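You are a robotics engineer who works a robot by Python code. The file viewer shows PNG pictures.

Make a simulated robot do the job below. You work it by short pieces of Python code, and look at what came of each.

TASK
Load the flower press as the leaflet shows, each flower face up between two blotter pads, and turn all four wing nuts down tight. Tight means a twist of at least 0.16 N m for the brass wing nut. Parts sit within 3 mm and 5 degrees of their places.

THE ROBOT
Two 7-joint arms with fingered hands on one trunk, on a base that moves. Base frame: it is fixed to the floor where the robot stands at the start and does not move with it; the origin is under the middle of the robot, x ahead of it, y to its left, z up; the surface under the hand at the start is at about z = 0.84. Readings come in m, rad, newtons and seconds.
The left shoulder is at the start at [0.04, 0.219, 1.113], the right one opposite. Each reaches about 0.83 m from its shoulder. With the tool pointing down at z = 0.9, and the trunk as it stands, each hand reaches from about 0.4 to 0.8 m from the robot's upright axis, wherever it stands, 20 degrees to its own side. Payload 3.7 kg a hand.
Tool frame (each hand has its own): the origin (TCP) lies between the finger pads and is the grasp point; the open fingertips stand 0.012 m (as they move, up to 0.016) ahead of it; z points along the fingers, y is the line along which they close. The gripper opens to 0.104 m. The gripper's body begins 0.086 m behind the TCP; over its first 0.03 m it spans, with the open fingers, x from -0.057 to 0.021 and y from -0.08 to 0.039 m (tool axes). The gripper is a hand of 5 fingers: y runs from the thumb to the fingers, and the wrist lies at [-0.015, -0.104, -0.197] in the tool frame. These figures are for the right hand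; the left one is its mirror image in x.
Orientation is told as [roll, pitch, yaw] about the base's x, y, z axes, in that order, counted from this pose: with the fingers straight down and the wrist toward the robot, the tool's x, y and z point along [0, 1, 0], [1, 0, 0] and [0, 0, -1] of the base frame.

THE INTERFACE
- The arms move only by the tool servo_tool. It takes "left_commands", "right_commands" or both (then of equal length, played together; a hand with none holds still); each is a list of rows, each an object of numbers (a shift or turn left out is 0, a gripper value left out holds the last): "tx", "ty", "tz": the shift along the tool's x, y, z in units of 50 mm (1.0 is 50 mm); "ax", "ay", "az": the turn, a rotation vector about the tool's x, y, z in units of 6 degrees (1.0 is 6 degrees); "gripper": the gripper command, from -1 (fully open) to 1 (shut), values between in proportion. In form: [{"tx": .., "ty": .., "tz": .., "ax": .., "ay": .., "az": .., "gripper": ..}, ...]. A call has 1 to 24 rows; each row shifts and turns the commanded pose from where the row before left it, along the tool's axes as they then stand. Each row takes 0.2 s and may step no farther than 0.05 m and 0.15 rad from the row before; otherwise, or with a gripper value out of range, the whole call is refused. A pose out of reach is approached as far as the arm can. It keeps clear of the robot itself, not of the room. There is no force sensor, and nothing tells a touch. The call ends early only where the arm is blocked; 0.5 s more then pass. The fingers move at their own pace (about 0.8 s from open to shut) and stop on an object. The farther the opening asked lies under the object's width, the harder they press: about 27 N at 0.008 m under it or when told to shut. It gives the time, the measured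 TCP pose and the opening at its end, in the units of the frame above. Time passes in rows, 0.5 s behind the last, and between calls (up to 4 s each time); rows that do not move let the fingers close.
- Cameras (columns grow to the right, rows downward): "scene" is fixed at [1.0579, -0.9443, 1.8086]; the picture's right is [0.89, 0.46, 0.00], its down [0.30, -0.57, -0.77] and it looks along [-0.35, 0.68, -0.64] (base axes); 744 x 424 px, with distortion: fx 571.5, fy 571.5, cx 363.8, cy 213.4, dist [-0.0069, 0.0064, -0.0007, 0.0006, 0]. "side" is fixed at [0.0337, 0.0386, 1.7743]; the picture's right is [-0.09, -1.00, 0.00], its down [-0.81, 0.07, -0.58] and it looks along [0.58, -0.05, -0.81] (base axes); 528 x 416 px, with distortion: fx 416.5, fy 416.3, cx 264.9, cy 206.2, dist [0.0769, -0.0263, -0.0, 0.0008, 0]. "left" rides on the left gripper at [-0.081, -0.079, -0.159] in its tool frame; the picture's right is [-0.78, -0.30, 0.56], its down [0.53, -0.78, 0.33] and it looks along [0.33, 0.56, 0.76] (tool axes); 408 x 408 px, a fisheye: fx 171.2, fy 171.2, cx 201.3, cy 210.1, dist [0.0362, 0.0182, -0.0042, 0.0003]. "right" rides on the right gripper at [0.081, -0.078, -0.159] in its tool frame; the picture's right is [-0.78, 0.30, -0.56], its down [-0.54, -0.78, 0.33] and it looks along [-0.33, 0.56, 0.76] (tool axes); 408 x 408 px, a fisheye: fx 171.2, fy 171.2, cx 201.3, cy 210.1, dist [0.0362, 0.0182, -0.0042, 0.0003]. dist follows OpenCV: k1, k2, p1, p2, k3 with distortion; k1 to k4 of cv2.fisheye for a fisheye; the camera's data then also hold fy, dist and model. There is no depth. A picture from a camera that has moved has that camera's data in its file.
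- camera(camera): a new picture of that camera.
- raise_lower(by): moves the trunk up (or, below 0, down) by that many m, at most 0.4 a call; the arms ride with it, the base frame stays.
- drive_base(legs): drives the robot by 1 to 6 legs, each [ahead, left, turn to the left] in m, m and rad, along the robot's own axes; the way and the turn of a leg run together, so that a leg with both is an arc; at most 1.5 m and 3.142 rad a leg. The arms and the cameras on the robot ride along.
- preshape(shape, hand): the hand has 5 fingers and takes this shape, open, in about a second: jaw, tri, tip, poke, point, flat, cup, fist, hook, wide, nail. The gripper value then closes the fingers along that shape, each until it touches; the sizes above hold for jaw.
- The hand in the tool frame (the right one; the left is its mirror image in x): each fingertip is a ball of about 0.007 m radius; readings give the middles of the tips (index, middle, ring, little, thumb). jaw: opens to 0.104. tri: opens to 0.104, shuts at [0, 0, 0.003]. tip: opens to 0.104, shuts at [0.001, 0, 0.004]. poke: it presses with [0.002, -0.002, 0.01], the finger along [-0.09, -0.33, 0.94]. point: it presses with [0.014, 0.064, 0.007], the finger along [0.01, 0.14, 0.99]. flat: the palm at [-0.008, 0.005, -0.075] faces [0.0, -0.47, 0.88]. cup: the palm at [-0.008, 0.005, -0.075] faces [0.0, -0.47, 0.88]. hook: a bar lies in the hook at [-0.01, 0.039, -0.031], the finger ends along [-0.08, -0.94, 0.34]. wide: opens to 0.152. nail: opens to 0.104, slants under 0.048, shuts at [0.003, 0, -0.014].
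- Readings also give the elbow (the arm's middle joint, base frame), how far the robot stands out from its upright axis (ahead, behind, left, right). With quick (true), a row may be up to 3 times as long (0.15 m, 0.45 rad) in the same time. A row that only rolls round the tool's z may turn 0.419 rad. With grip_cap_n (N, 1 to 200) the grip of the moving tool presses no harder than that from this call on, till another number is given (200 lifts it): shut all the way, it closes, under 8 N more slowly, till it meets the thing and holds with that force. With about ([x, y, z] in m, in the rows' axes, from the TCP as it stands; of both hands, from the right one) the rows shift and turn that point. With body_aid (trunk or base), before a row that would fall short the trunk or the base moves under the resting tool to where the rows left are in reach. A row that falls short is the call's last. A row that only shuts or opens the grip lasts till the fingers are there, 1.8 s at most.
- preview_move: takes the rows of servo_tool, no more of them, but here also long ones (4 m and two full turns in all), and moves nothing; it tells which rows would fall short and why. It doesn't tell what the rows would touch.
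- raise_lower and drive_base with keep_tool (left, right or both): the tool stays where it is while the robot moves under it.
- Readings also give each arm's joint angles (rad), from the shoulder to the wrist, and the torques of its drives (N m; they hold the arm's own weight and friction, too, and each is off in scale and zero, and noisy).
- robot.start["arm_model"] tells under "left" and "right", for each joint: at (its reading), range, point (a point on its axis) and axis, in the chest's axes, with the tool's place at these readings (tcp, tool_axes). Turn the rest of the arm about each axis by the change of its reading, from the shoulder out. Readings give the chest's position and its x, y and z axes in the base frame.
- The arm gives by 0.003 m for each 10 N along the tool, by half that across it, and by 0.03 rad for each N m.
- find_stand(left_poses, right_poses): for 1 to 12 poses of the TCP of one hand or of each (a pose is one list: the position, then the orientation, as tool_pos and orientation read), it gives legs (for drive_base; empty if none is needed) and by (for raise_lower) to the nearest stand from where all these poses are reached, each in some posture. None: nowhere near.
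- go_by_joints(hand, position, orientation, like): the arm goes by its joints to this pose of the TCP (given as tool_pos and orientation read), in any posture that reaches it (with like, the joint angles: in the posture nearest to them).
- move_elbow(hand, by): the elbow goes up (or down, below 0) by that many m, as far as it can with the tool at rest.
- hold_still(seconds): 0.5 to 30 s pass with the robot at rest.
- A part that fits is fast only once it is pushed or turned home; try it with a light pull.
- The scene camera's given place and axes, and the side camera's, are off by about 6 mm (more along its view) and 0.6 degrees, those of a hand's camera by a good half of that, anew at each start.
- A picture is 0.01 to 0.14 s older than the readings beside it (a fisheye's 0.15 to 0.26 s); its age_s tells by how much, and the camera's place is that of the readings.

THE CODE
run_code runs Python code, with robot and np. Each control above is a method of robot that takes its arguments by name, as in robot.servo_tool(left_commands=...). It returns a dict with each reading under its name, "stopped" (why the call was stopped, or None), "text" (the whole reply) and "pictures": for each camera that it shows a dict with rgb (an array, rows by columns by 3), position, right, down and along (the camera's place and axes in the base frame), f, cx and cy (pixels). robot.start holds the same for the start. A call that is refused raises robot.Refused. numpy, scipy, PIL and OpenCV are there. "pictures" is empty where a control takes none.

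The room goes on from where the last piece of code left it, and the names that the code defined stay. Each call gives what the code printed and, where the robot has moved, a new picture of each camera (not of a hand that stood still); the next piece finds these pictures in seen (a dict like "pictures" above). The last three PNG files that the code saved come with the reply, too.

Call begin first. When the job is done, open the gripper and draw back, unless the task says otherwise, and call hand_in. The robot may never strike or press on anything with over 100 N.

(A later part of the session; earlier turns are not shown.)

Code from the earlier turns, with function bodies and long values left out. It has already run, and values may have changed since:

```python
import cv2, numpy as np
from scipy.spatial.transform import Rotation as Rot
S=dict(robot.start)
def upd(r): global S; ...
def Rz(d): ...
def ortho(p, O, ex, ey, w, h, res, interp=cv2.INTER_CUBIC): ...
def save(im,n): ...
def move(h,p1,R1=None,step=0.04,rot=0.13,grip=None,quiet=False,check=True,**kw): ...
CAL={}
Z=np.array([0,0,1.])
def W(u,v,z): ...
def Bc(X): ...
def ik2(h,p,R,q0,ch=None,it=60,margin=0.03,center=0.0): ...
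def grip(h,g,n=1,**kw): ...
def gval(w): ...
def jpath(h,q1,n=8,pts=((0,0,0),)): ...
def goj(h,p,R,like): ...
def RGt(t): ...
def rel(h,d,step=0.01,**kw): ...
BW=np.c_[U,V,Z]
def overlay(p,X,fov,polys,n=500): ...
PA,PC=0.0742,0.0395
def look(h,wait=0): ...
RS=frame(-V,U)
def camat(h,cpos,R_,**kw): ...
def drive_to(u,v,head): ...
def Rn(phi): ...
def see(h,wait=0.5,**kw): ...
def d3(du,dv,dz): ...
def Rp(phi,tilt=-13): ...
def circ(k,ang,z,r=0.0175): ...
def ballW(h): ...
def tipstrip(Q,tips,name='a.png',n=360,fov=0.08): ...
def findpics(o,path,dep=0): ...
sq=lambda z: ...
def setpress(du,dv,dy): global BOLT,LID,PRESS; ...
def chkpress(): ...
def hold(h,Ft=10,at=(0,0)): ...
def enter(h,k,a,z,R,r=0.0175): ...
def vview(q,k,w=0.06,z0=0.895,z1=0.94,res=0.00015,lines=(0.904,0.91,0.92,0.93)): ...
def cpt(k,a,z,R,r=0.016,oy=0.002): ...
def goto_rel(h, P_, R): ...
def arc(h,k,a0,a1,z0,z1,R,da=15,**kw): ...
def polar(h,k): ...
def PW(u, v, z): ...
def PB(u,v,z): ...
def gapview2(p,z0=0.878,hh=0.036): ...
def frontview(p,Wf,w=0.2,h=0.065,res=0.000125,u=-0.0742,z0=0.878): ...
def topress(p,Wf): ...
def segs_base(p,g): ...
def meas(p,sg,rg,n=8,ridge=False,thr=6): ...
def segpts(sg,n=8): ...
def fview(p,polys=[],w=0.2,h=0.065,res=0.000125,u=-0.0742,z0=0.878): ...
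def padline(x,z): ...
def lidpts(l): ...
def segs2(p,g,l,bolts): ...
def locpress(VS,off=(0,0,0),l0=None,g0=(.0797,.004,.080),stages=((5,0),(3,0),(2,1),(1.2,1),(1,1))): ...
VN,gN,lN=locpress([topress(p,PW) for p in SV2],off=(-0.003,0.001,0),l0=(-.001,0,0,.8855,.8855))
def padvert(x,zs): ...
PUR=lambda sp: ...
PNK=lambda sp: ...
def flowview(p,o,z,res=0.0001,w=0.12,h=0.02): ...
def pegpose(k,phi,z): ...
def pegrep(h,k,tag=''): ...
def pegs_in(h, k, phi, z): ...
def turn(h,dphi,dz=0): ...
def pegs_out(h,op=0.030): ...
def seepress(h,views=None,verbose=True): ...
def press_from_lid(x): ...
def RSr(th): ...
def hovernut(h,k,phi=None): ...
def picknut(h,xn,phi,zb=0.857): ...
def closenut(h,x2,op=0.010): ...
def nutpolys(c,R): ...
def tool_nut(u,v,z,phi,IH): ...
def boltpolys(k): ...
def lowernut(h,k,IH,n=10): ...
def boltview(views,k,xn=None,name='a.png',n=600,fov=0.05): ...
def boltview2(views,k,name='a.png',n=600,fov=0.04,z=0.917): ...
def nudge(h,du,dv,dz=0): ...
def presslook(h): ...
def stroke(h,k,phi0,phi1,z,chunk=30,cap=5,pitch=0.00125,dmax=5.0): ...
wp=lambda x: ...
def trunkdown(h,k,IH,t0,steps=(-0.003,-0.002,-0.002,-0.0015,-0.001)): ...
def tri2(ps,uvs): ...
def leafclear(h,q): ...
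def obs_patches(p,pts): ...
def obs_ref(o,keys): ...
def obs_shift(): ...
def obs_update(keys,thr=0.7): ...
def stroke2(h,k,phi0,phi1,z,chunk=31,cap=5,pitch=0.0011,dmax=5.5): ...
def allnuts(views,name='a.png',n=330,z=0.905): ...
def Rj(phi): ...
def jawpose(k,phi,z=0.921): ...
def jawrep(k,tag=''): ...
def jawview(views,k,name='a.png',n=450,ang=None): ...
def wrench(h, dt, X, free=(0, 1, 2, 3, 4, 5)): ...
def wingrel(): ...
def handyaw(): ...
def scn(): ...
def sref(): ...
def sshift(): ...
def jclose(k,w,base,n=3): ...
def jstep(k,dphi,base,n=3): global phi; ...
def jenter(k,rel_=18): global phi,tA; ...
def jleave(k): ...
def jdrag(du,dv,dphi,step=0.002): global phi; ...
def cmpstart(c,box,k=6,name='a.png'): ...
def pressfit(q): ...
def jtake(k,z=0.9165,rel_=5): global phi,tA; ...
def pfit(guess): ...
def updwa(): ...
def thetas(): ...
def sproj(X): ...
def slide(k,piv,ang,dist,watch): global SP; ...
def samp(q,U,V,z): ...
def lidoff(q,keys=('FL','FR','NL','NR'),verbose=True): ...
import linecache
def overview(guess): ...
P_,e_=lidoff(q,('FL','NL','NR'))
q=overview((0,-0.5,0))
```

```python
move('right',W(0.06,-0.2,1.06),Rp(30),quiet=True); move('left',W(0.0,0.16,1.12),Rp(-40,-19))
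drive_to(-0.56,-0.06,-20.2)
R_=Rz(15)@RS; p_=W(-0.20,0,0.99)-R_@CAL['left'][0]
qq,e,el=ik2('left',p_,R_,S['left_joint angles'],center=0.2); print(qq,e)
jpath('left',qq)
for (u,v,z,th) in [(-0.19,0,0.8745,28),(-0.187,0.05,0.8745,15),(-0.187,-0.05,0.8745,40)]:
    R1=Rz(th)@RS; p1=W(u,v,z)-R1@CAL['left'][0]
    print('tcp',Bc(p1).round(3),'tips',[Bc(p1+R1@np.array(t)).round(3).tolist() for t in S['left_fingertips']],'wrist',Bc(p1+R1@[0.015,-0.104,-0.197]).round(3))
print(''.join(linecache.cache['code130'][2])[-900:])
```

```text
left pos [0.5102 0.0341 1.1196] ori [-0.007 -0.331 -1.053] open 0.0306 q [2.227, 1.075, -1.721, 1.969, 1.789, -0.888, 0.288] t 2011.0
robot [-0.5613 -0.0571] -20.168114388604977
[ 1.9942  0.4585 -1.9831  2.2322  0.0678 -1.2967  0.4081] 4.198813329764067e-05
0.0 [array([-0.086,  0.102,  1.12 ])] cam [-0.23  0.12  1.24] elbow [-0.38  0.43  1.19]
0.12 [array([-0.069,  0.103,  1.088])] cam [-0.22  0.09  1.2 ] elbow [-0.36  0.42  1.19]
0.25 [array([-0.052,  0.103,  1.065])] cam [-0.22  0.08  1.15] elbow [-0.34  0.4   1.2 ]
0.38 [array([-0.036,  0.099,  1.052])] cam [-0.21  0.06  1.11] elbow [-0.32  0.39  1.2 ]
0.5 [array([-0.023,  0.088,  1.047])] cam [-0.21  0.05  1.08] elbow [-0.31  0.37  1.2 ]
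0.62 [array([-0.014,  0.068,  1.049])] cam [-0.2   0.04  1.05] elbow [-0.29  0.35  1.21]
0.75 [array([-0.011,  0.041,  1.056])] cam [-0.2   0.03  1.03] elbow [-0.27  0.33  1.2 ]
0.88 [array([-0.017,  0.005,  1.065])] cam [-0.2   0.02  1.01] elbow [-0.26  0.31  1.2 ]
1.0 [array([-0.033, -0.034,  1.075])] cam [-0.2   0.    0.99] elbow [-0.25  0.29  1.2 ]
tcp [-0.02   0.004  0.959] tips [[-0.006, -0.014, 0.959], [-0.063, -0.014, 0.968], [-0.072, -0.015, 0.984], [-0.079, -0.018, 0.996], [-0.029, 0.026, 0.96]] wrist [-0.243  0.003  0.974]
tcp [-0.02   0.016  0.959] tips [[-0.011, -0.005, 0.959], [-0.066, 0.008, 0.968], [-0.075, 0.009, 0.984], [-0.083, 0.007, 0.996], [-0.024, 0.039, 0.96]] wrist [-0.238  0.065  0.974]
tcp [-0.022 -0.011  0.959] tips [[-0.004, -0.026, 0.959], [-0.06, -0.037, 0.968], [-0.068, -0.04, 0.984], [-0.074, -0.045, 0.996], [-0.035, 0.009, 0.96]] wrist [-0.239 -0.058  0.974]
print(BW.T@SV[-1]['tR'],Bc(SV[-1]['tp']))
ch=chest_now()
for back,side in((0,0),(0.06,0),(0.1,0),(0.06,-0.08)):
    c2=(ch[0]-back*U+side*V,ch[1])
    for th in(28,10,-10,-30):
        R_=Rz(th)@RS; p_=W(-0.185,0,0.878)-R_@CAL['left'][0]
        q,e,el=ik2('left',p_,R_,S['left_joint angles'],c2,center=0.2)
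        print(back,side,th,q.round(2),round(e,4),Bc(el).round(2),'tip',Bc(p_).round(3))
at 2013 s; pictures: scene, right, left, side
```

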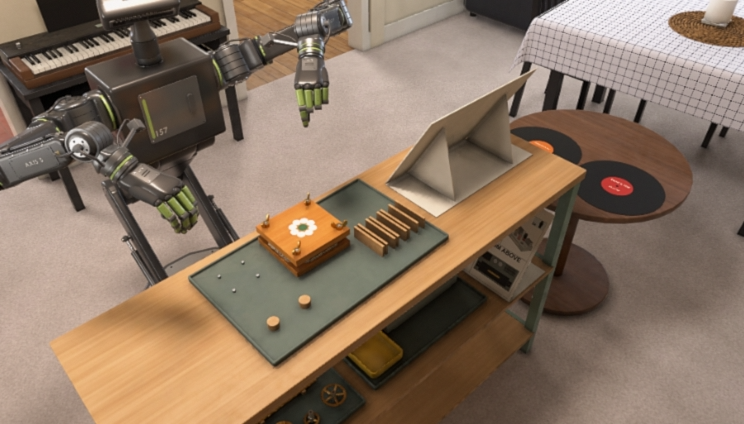

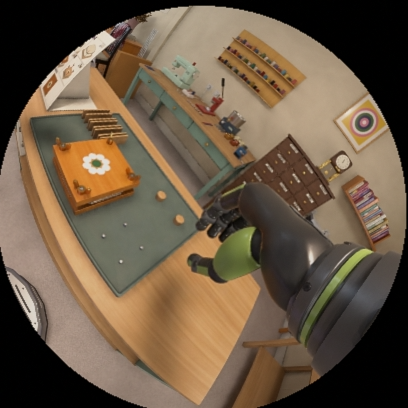

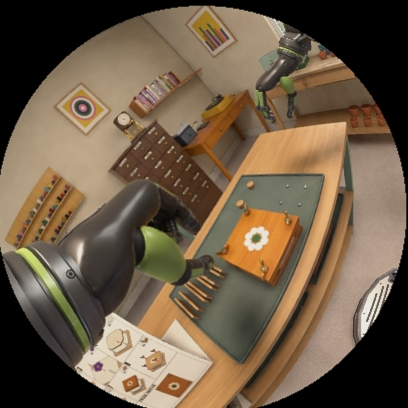

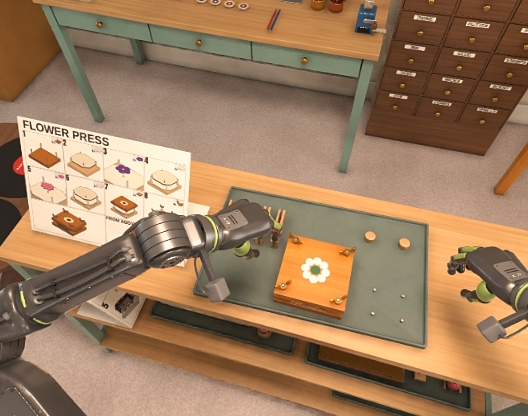

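```python
goj('left',p_,R_,qq)
PIT=Rot.from_rotvec(-np.radians(5)*BW[:,1]).as_matrix()
RL=lambda th:PIT@Rz(th+PRESS[2])@RS
print((BW.T@RL(28)[:,2]).round(2))
camat('left',PB(-0.19,0,0.95),RL(28)); print(Bc(S['left_elbow']))
SV3=[]
for (u,v,z,th) in [(-0.19,0,0.895,28),(-0.19,0,0.881,28),(-0.19,0,0.8745,28),(-0.187,0,0.9,28),(-0.187,0,0.919,28),(-0.187,0,0.932,28),(-0.18,0,0.95,28),(-0.187,0.05,0.895,15),(-0.187,0.05,0.881,15),(-0.187,0.05,0.8745,15),(-0.187,-0.05,0.895,40),(-0.187,-0.05,0.881,40),(-0.187,-0.05,0.8745,40)]:
    camat('left',PB(u,v,z),RL(th),step=0.015,quiet=True); SV3.append(look('left',0.7))
camat('left',PB(-0.19,0,0.94),RL(28),quiet=True)
V3,g3,l3=locpress([topress(p,PW) for p in SV3],off=(0,0,0),l0=(0,0,0,.8855,.8855))
save(np.vstack([fview(p,[(s,(0,255,255)) for s in segs2(p,g3,l3,1)[0]]+[(s,(0,255,0)) for s in padvert(np.zeros(3),(.864,.868))+padvert(np.zeros(3),(.887,.891))],h=0.036,z0=0.877) for p in[V3[1],V3[2],V3[8],V3[9],V3[11],V3[12]]]),'a.png')
save(np.vstack([flowview(p,PNK(-2),0.8805) for p in(VN[1],V3[1],V3[8],V3[11])]+[flowview(p,PUR(-93),0.8735) for p in(VN[2],V3[2],V3[9],V3[12])]),'b.png')
```

```text
left pos [ 0.4106 -0.1362  1.0749] ori [ 1.567  0.001 -1.66 ] open 0.0306 q [1.937, 0.489, -1.918, 2.241, 0.065, -1.304, 0.342] t 2016.2
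[0.88 0.46 0.08]
left pos [ 0.4277 -0.104   1.05  ] ori [ 1.648 -0.042 -1.45 ] open 0.0306 q [1.831, 0.435, -1.981, 2.218, -0.07, -1.595, 0.363] t 2017.1
[-0.231   0.2802  1.1538]
common [-0.9  0.  -0.2 -0.   0.4 -7.4] geom [79.27  3.63 79.98] lid [  0.8  -0.    7.1 885.8 885.8] mad 0.39
at 2037 s; pictures: scene, left, side, a.png, b.png
```

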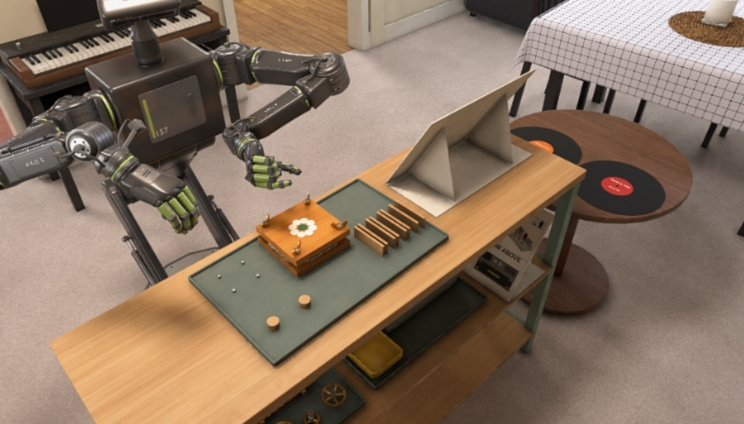

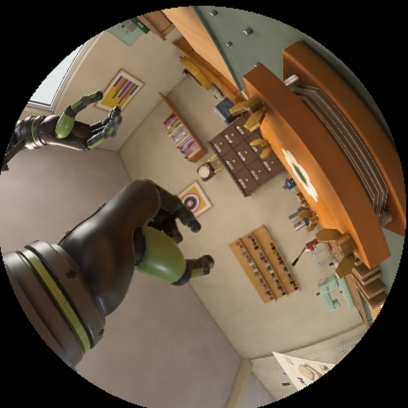

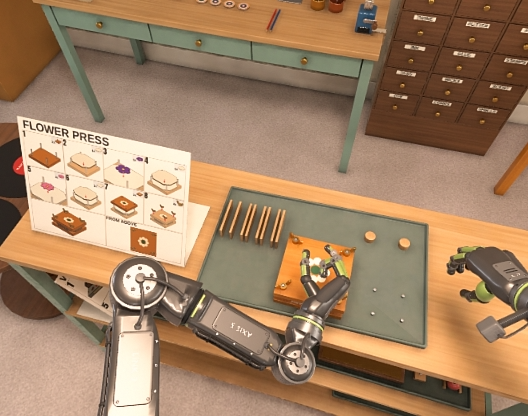

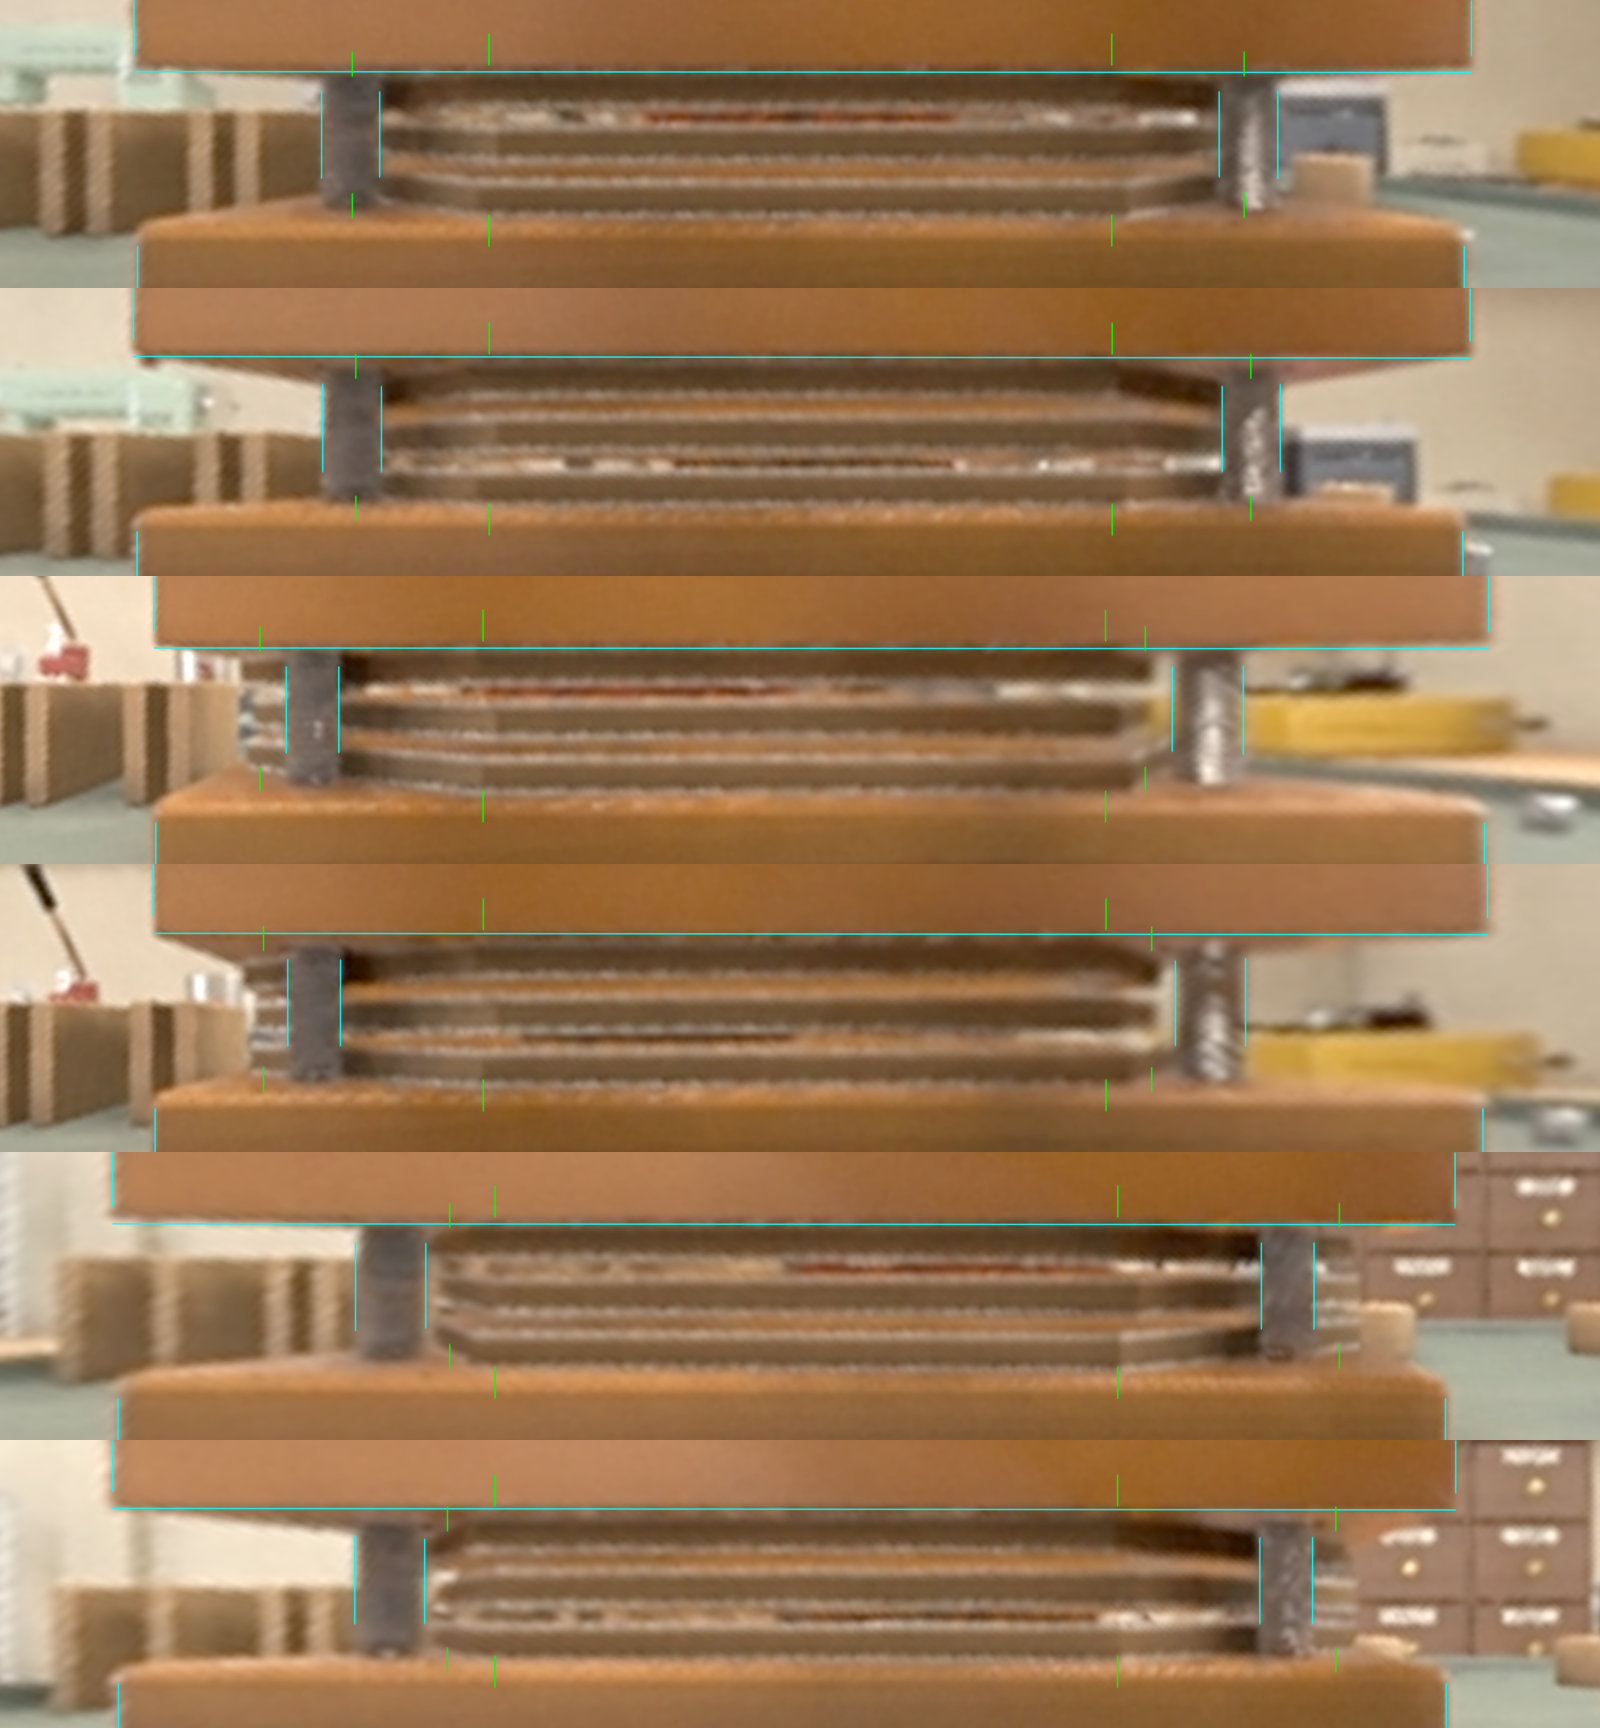

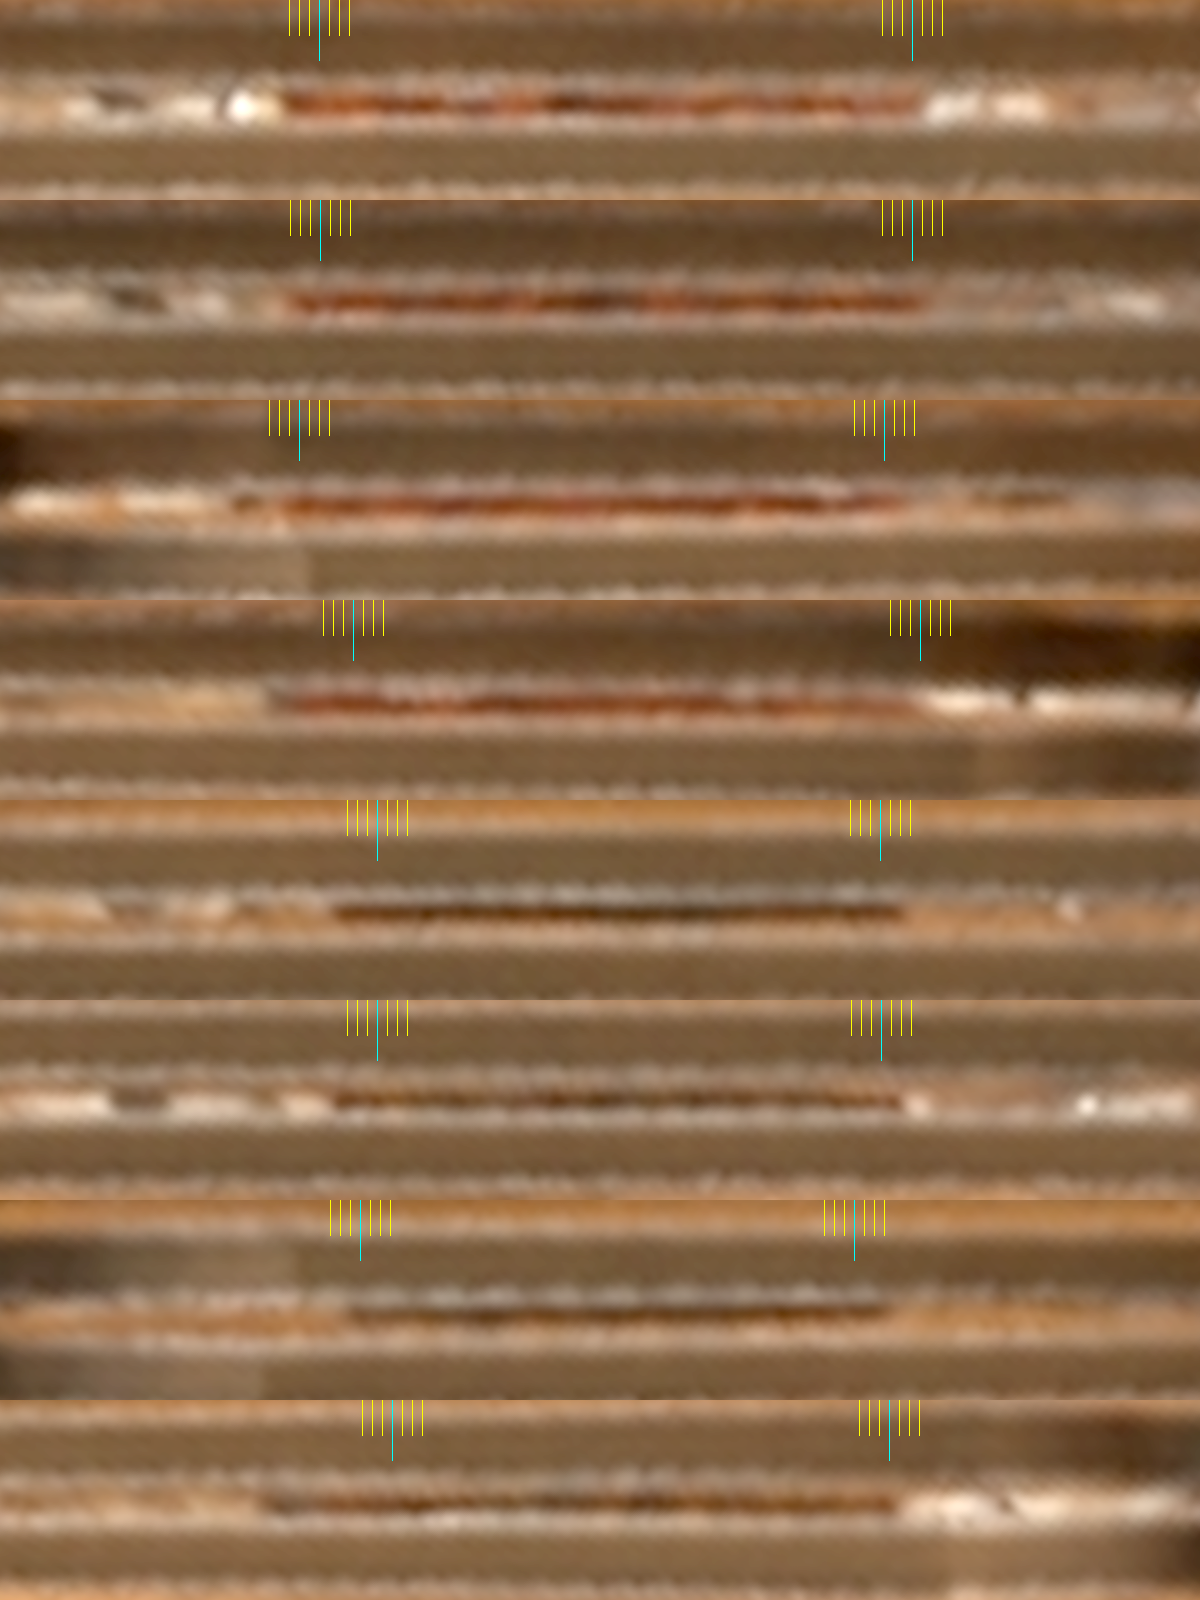

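```python
t=np.radians(np.arange(0,360,3))
def enh(im):
    g=im.astype(np.float32); m=np.percentile(g,3); M=np.percentile(g,90); return np.clip((g-m)/(M-m)*255,0,255).astype(np.uint8)
def strip(p,vc,w=0.03,res=0.00008):
    O=np.array([-PA,vc,0.8765]); im=enh(ortho(p,O,np.array([0,-1.,0]),Z,w,0.022,res)).copy(); H,Wd=im.shape[:2]
    for k in range(-4,5):
        x=int(round(Wd/2+k*0.001/res)); L=16 if k==0 else 8
        cv2.line(im,(x,0),(x,L),(0,255,255),1); cv2.line(im,(x,H-1-L),(x,H-1),(0,255,255),1)
    return im
print(PA,PC,[p['position'].round(4).tolist() for p in(VN[1],V3[1],VN[2],V3[2])])
rows=[]
for i in (1,2,8,9,11,12):
    rows.append(np.hstack([strip(VN[i],PC),strip(VN[i],-PC),np.zeros((275,10,3),np.uint8),strip(V3[i],PC),strip(V3[i],-PC)]))
save(np.vstack(rows),'a.png')
def topv(p,z):
    O=np.array([-PA,0,z]); im=enh(ortho(p,O,np.array([0,-1.,0]),np.array([1.,0,0]),0.12,0.024,0.00016)).copy(); H,Wd=im.shape[:2]
    for k in range(-4,5):
        y=int(round(H/2+k*0.001/0.00016)); L=24 if k==0 else 10
        cv2.line(im,(Wd//2-L,y),(Wd//2+L,y),(0,255,255),1)
    return im
save(np.vstack([np.hstack([topv(VN[i],z),topv(V3[i],z)]) for i,z in((5,.8675),(6,.8675),(5,.8715),(6,.8715),(5,.8785),(6,.8785),(5,.8815),(4,.8815))]),'b.png')
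```

```text
0.0742 0.0395 [[-0.1937, 0.0028, 0.8799], [-0.1896, 0.0012, 0.8806], [-0.193, 0.0011, 0.8744], [-0.1914, -0.0015, 0.8727]]
at 2037 s; pictures: a.png, b.png
```

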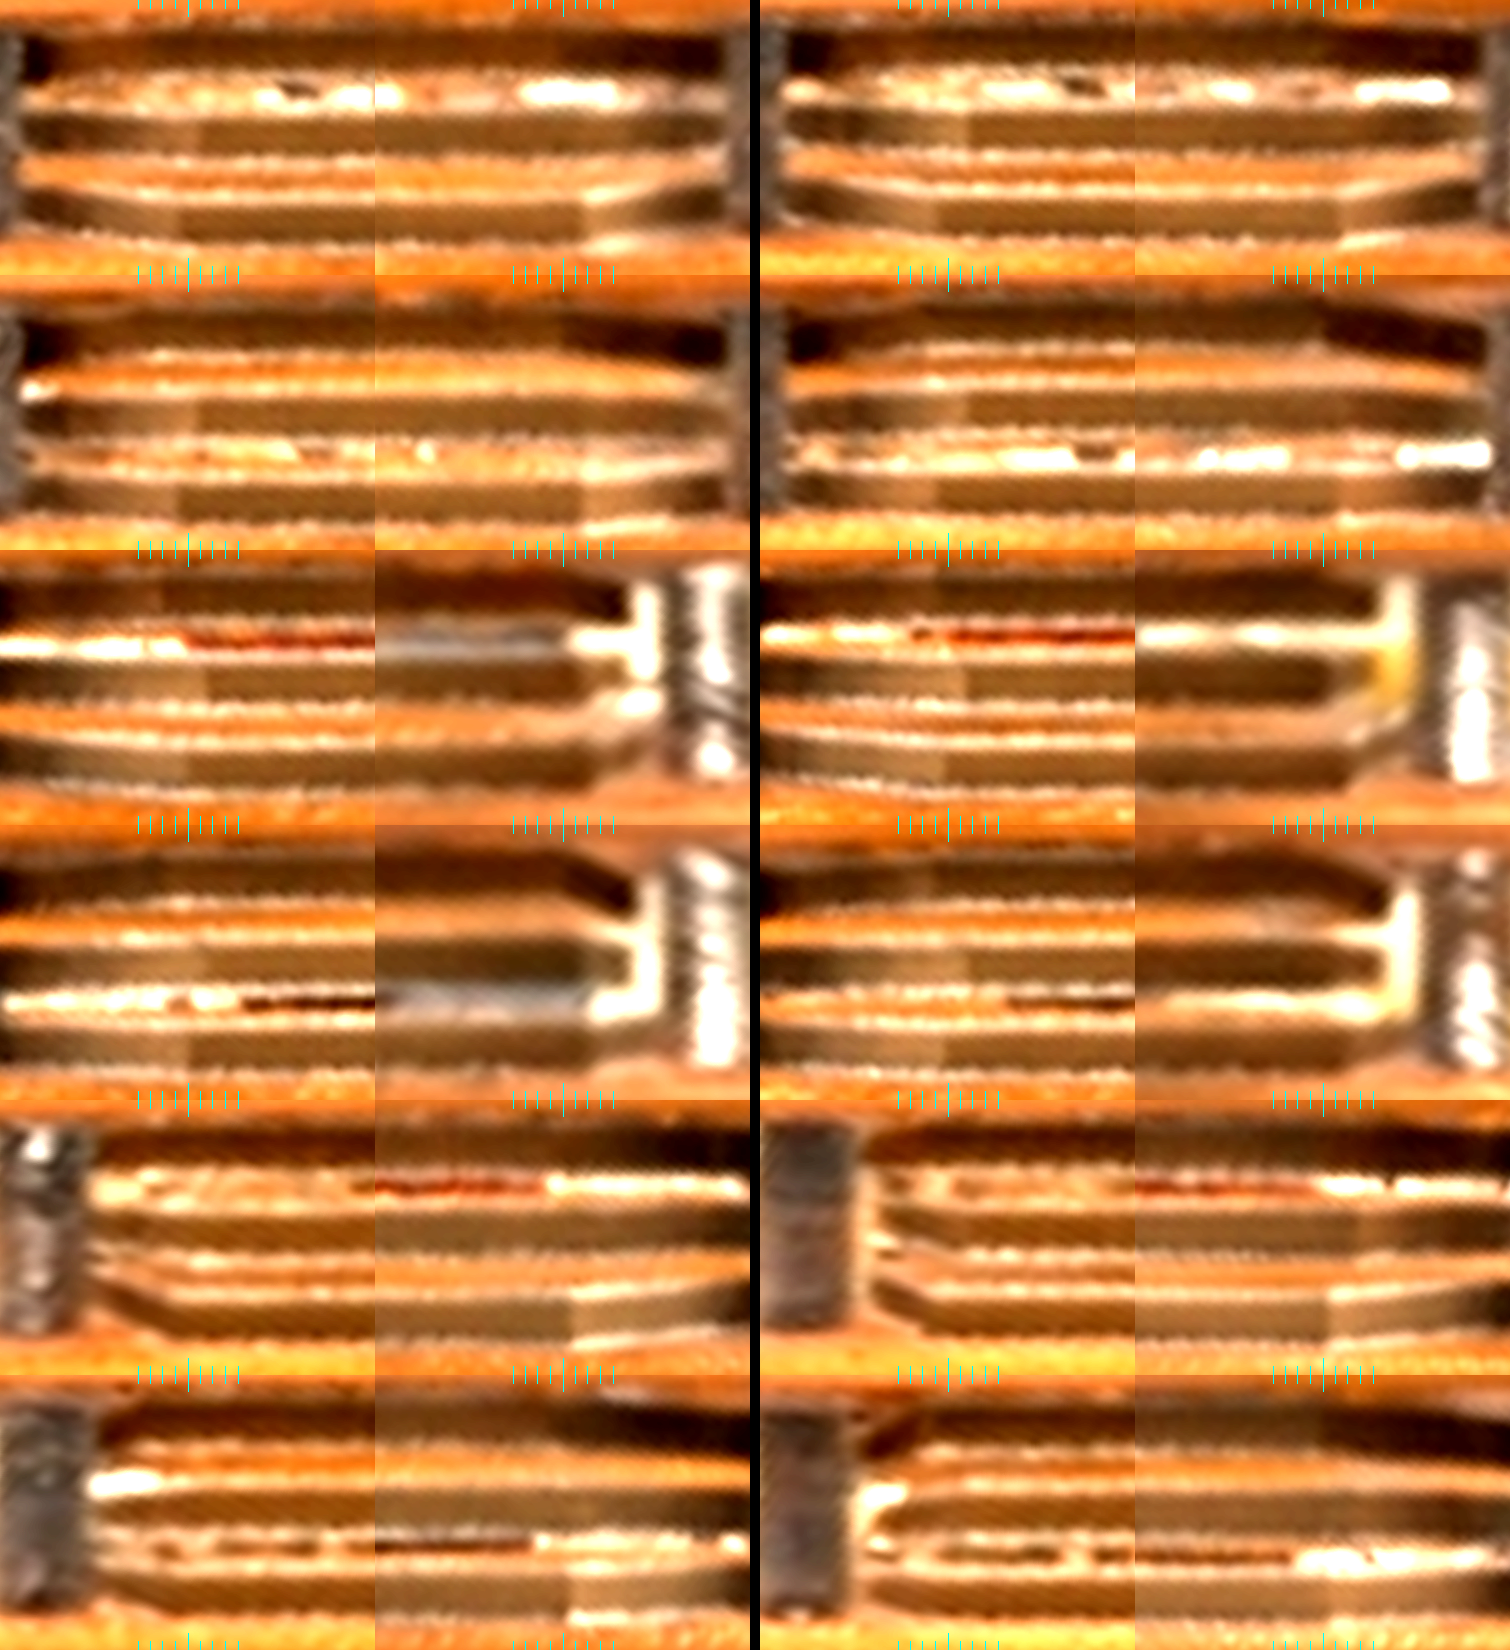

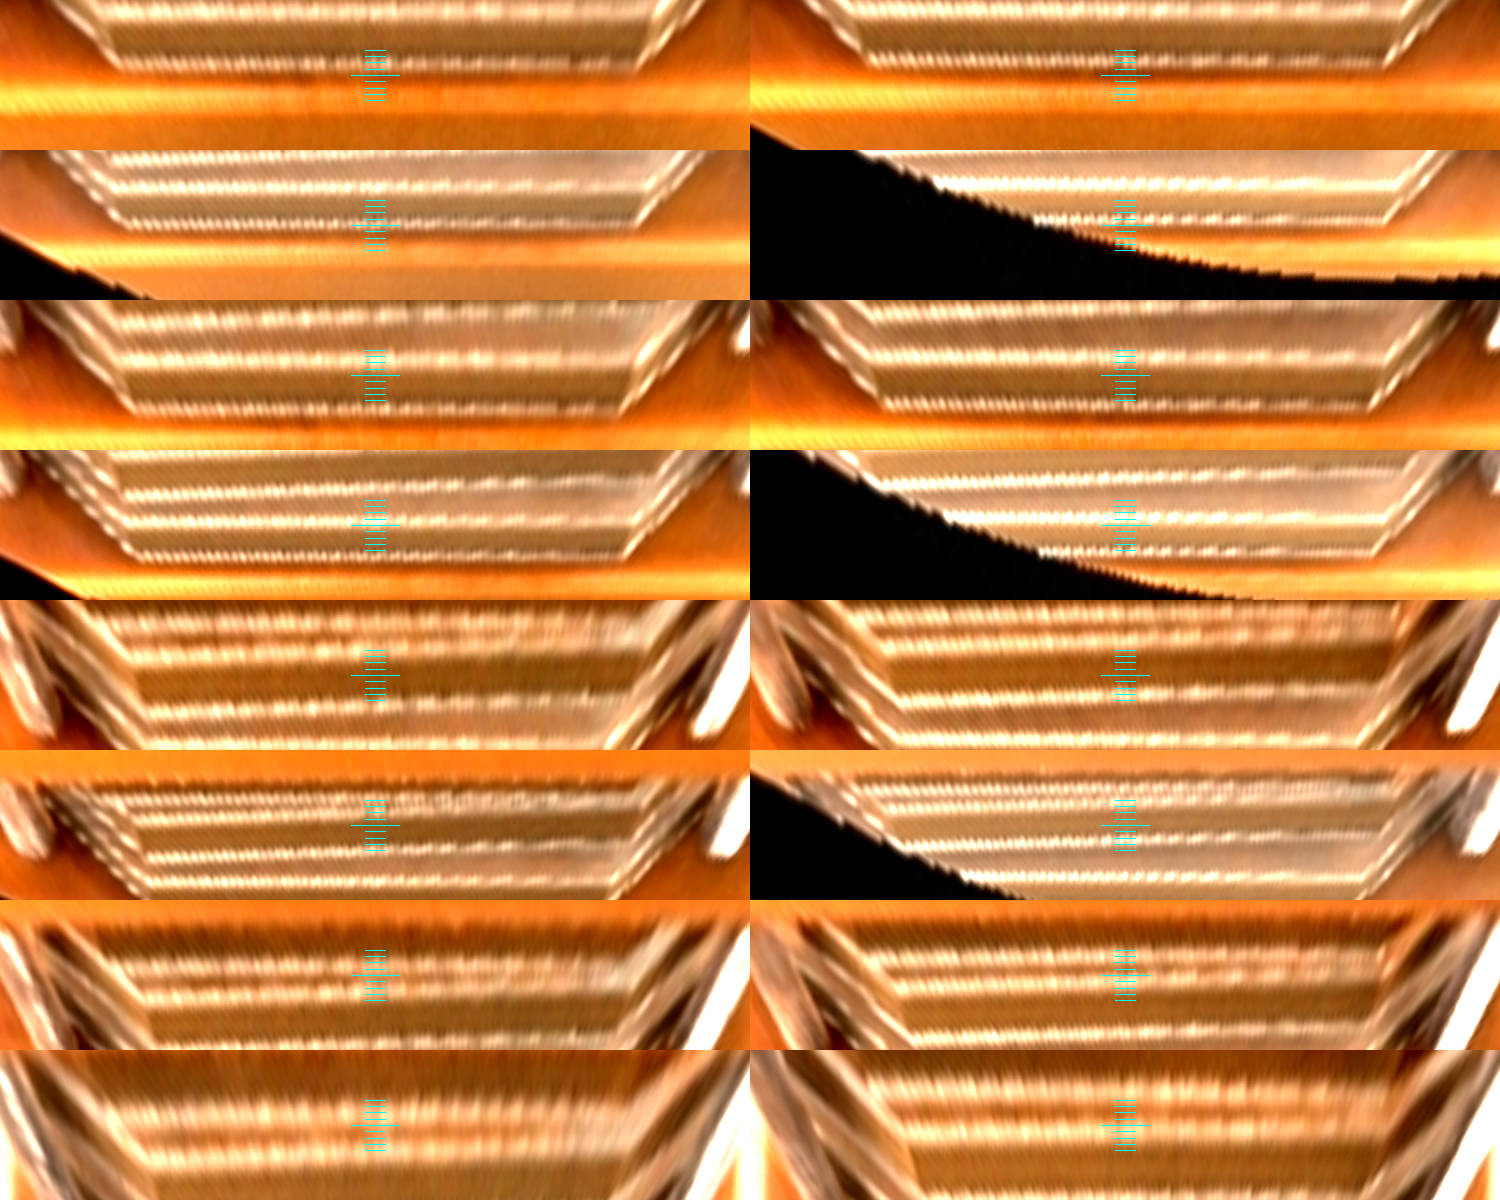

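```python
def prof(p,vc=0,w=0.03,res=0.00005,h=0.06):
    O=np.array([-0.080,vc,0.878]); im=ortho(p,O,np.array([0,-1.,0]),Z,w,h,res).astype(np.float32); return im.mean(1)
def waterfall(VS,idx,vc=0):
    cols=[]
    for i in idx:
        pr_=prof(VS[i],vc); c=np.repeat(np.clip((pr_/255.)**0.8*380,0,255).astype(np.uint8)[:,None],100,1).copy()
        cv2.putText(c,'%.0f'%(VS[i]['position'][2]*1000),(5,20),0,0.6,(0,255,255),2); cols.append(c)
    im=np.hstack(cols).copy()
    for zz in np.arange(0.850,0.9076,0.005):
        y=int(round(600-(zz-0.878)/0.00005)); cv2.line(im,(0,y),(12,y),(0,255,255),1); cv2.putText(im,'%.0f'%(zz*1000),(14,y+4),0,0.4,(0,255,255),1)
    return im
idx=[2,1,0,3,4,5,6]
save(np.hstack([waterfall(VN,idx),np.zeros((1200,20,3),np.uint8),waterfall(V3,idx)]),'a.png')
print([V3[i]['position'].round(4).tolist() for i in idx])
```

```text
[[-0.1914, -0.0015, 0.8727], [-0.1896, 0.0012, 0.8806], [-0.1912, 0.0004, 0.895], [-0.1882, 0.0001, 0.8993], [-0.187, 0.0006, 0.9186], [-0.1887, -0.0007, 0.9337], [-0.18, -0.0018, 0.9509]]
at 2037 s; pictures: a.png
```

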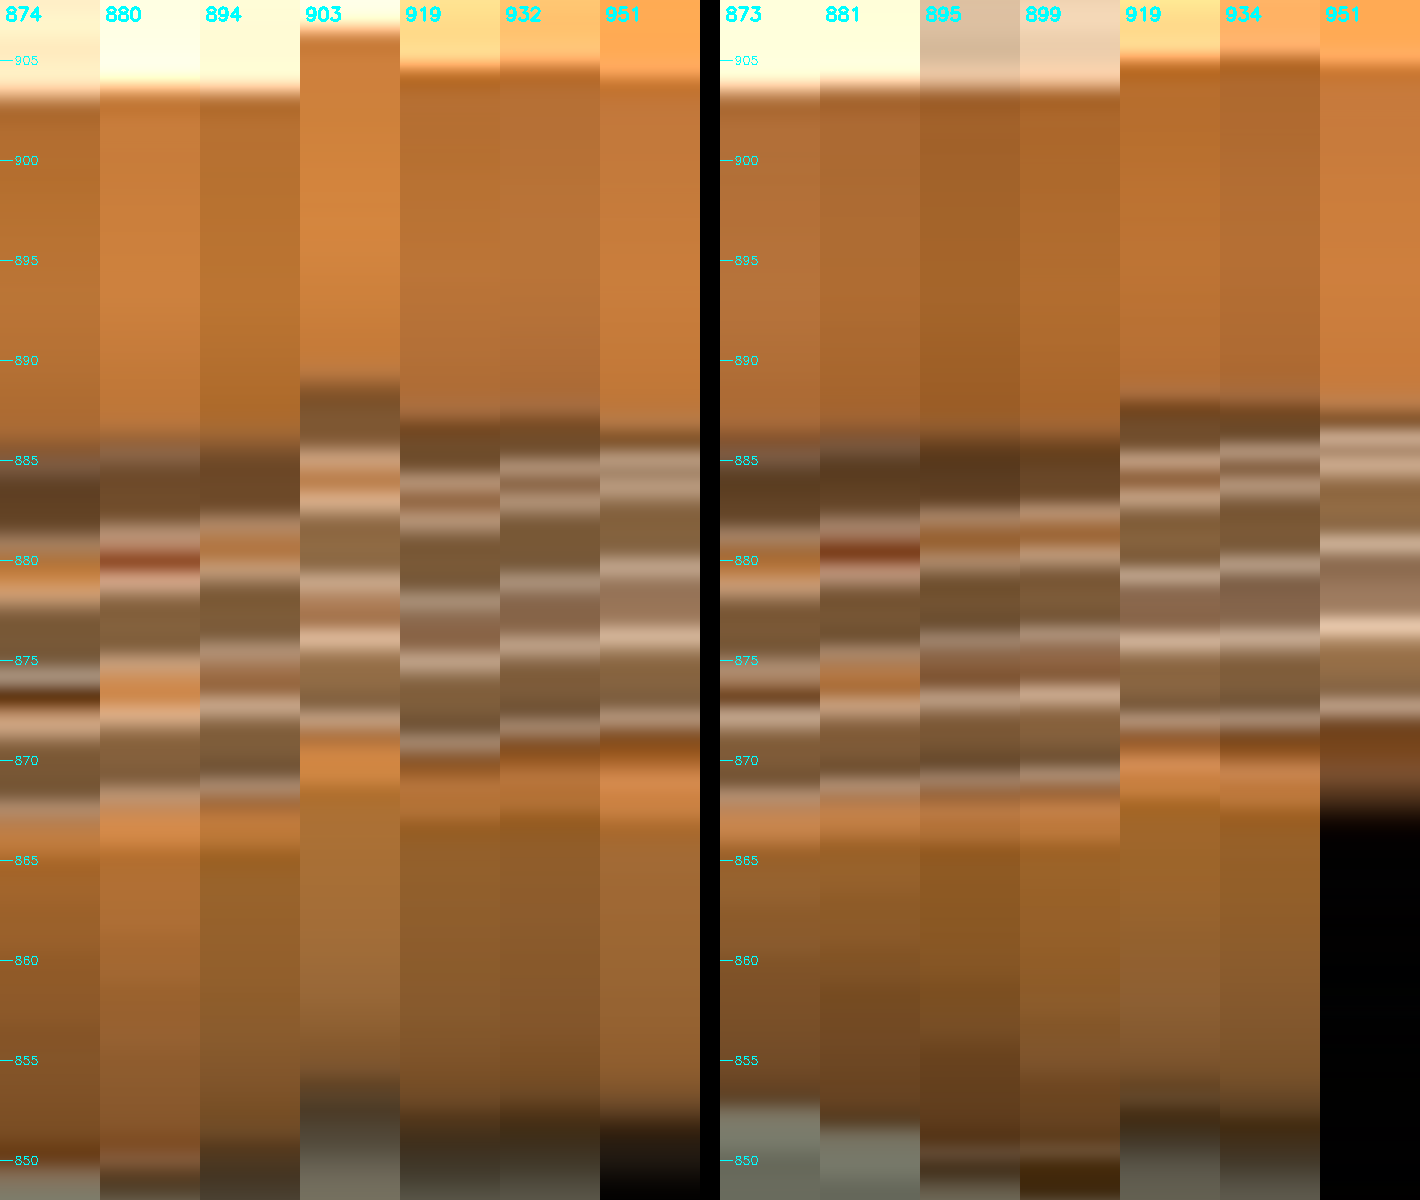

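```python
camat('left',PB(-0.20,0,0.99),Rz(15)@RS,quiet=True)
p_=W(-0.12,0.13,1.10); R_=Rn(-30)
qq,e,el=ik2('left',p_,R_,[1.24,1.03,-1.13,2.1,1.3,-1.0,0.5],center=0.2); print(qq,e); jpath('left',qq,n=4)
goj('left',p_,R_,qq)
upd(robot.preshape(shape='jaw',hand='left'))
move('right',W(-0.02,-0.22,1.10),Rp(20))
grip('left',-1,2); grip('right',-1,2)
upd(robot.hold_still(seconds=3))
ql=see('left',0,lid=False); qr=see('right',0,lid=False)
save(np.hstack([overlay(ql,W(0,0,0.89),0.32,[],700),overlay(qr,W(0,0,0.89),0.32,[],700)]),'a.png')
save(np.vstack([cmpstart('scene',(180,160,460,370),2),cmpstart('side',(170,150,450,360),2)]),'b.png')
allnuts([ql],name='c.png'); print(S['left_opening'],S['right_opening'])
```

```text
[ 1.7721  0.959  -1.084   1.9518  1.6054 -1.5438  0.5124] 1.7773145232753904e-05
0.0 [array([-0.035, -0.031,  1.077])] cam [-0.2   0.    0.99] elbow [-0.24  0.31  1.16]
0.25 [array([-0.014,  0.039,  1.069])] cam [-0.2   0.01  1.04] elbow [-0.26  0.34  1.15]
0.5 [array([-0.027,  0.09 ,  1.062])] cam [-0.2   0.03  1.1 ] elbow [-0.28  0.36  1.15]
0.75 [array([-0.065,  0.118,  1.069])] cam [-0.21  0.05  1.17] elbow [-0.3   0.39  1.14]
1.0 [array([-0.12,  0.13,  1.1 ])] cam [-0.23  0.1   1.25] elbow [-0.33  0.41  1.14]
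left pos [0.3863 0.048  1.1003] ori [-0.001 -0.022 -0.881] open 0.0306 q [1.763, 0.96, -1.056, 1.951, 1.609, -1.564, 0.508] t 2041.4
right pos [ 0.3557 -0.3161  1.0988] ori [-0.002 -0.23  -0.006] open 0.0275 q [1.92, 0.88, -1.414, 1.827, 1.37, -1.218, 0.679] t 2043.9
0.0976 0.1014
at 2053 s; pictures: scene, right, left, side, a.png, b.png, c.png
```

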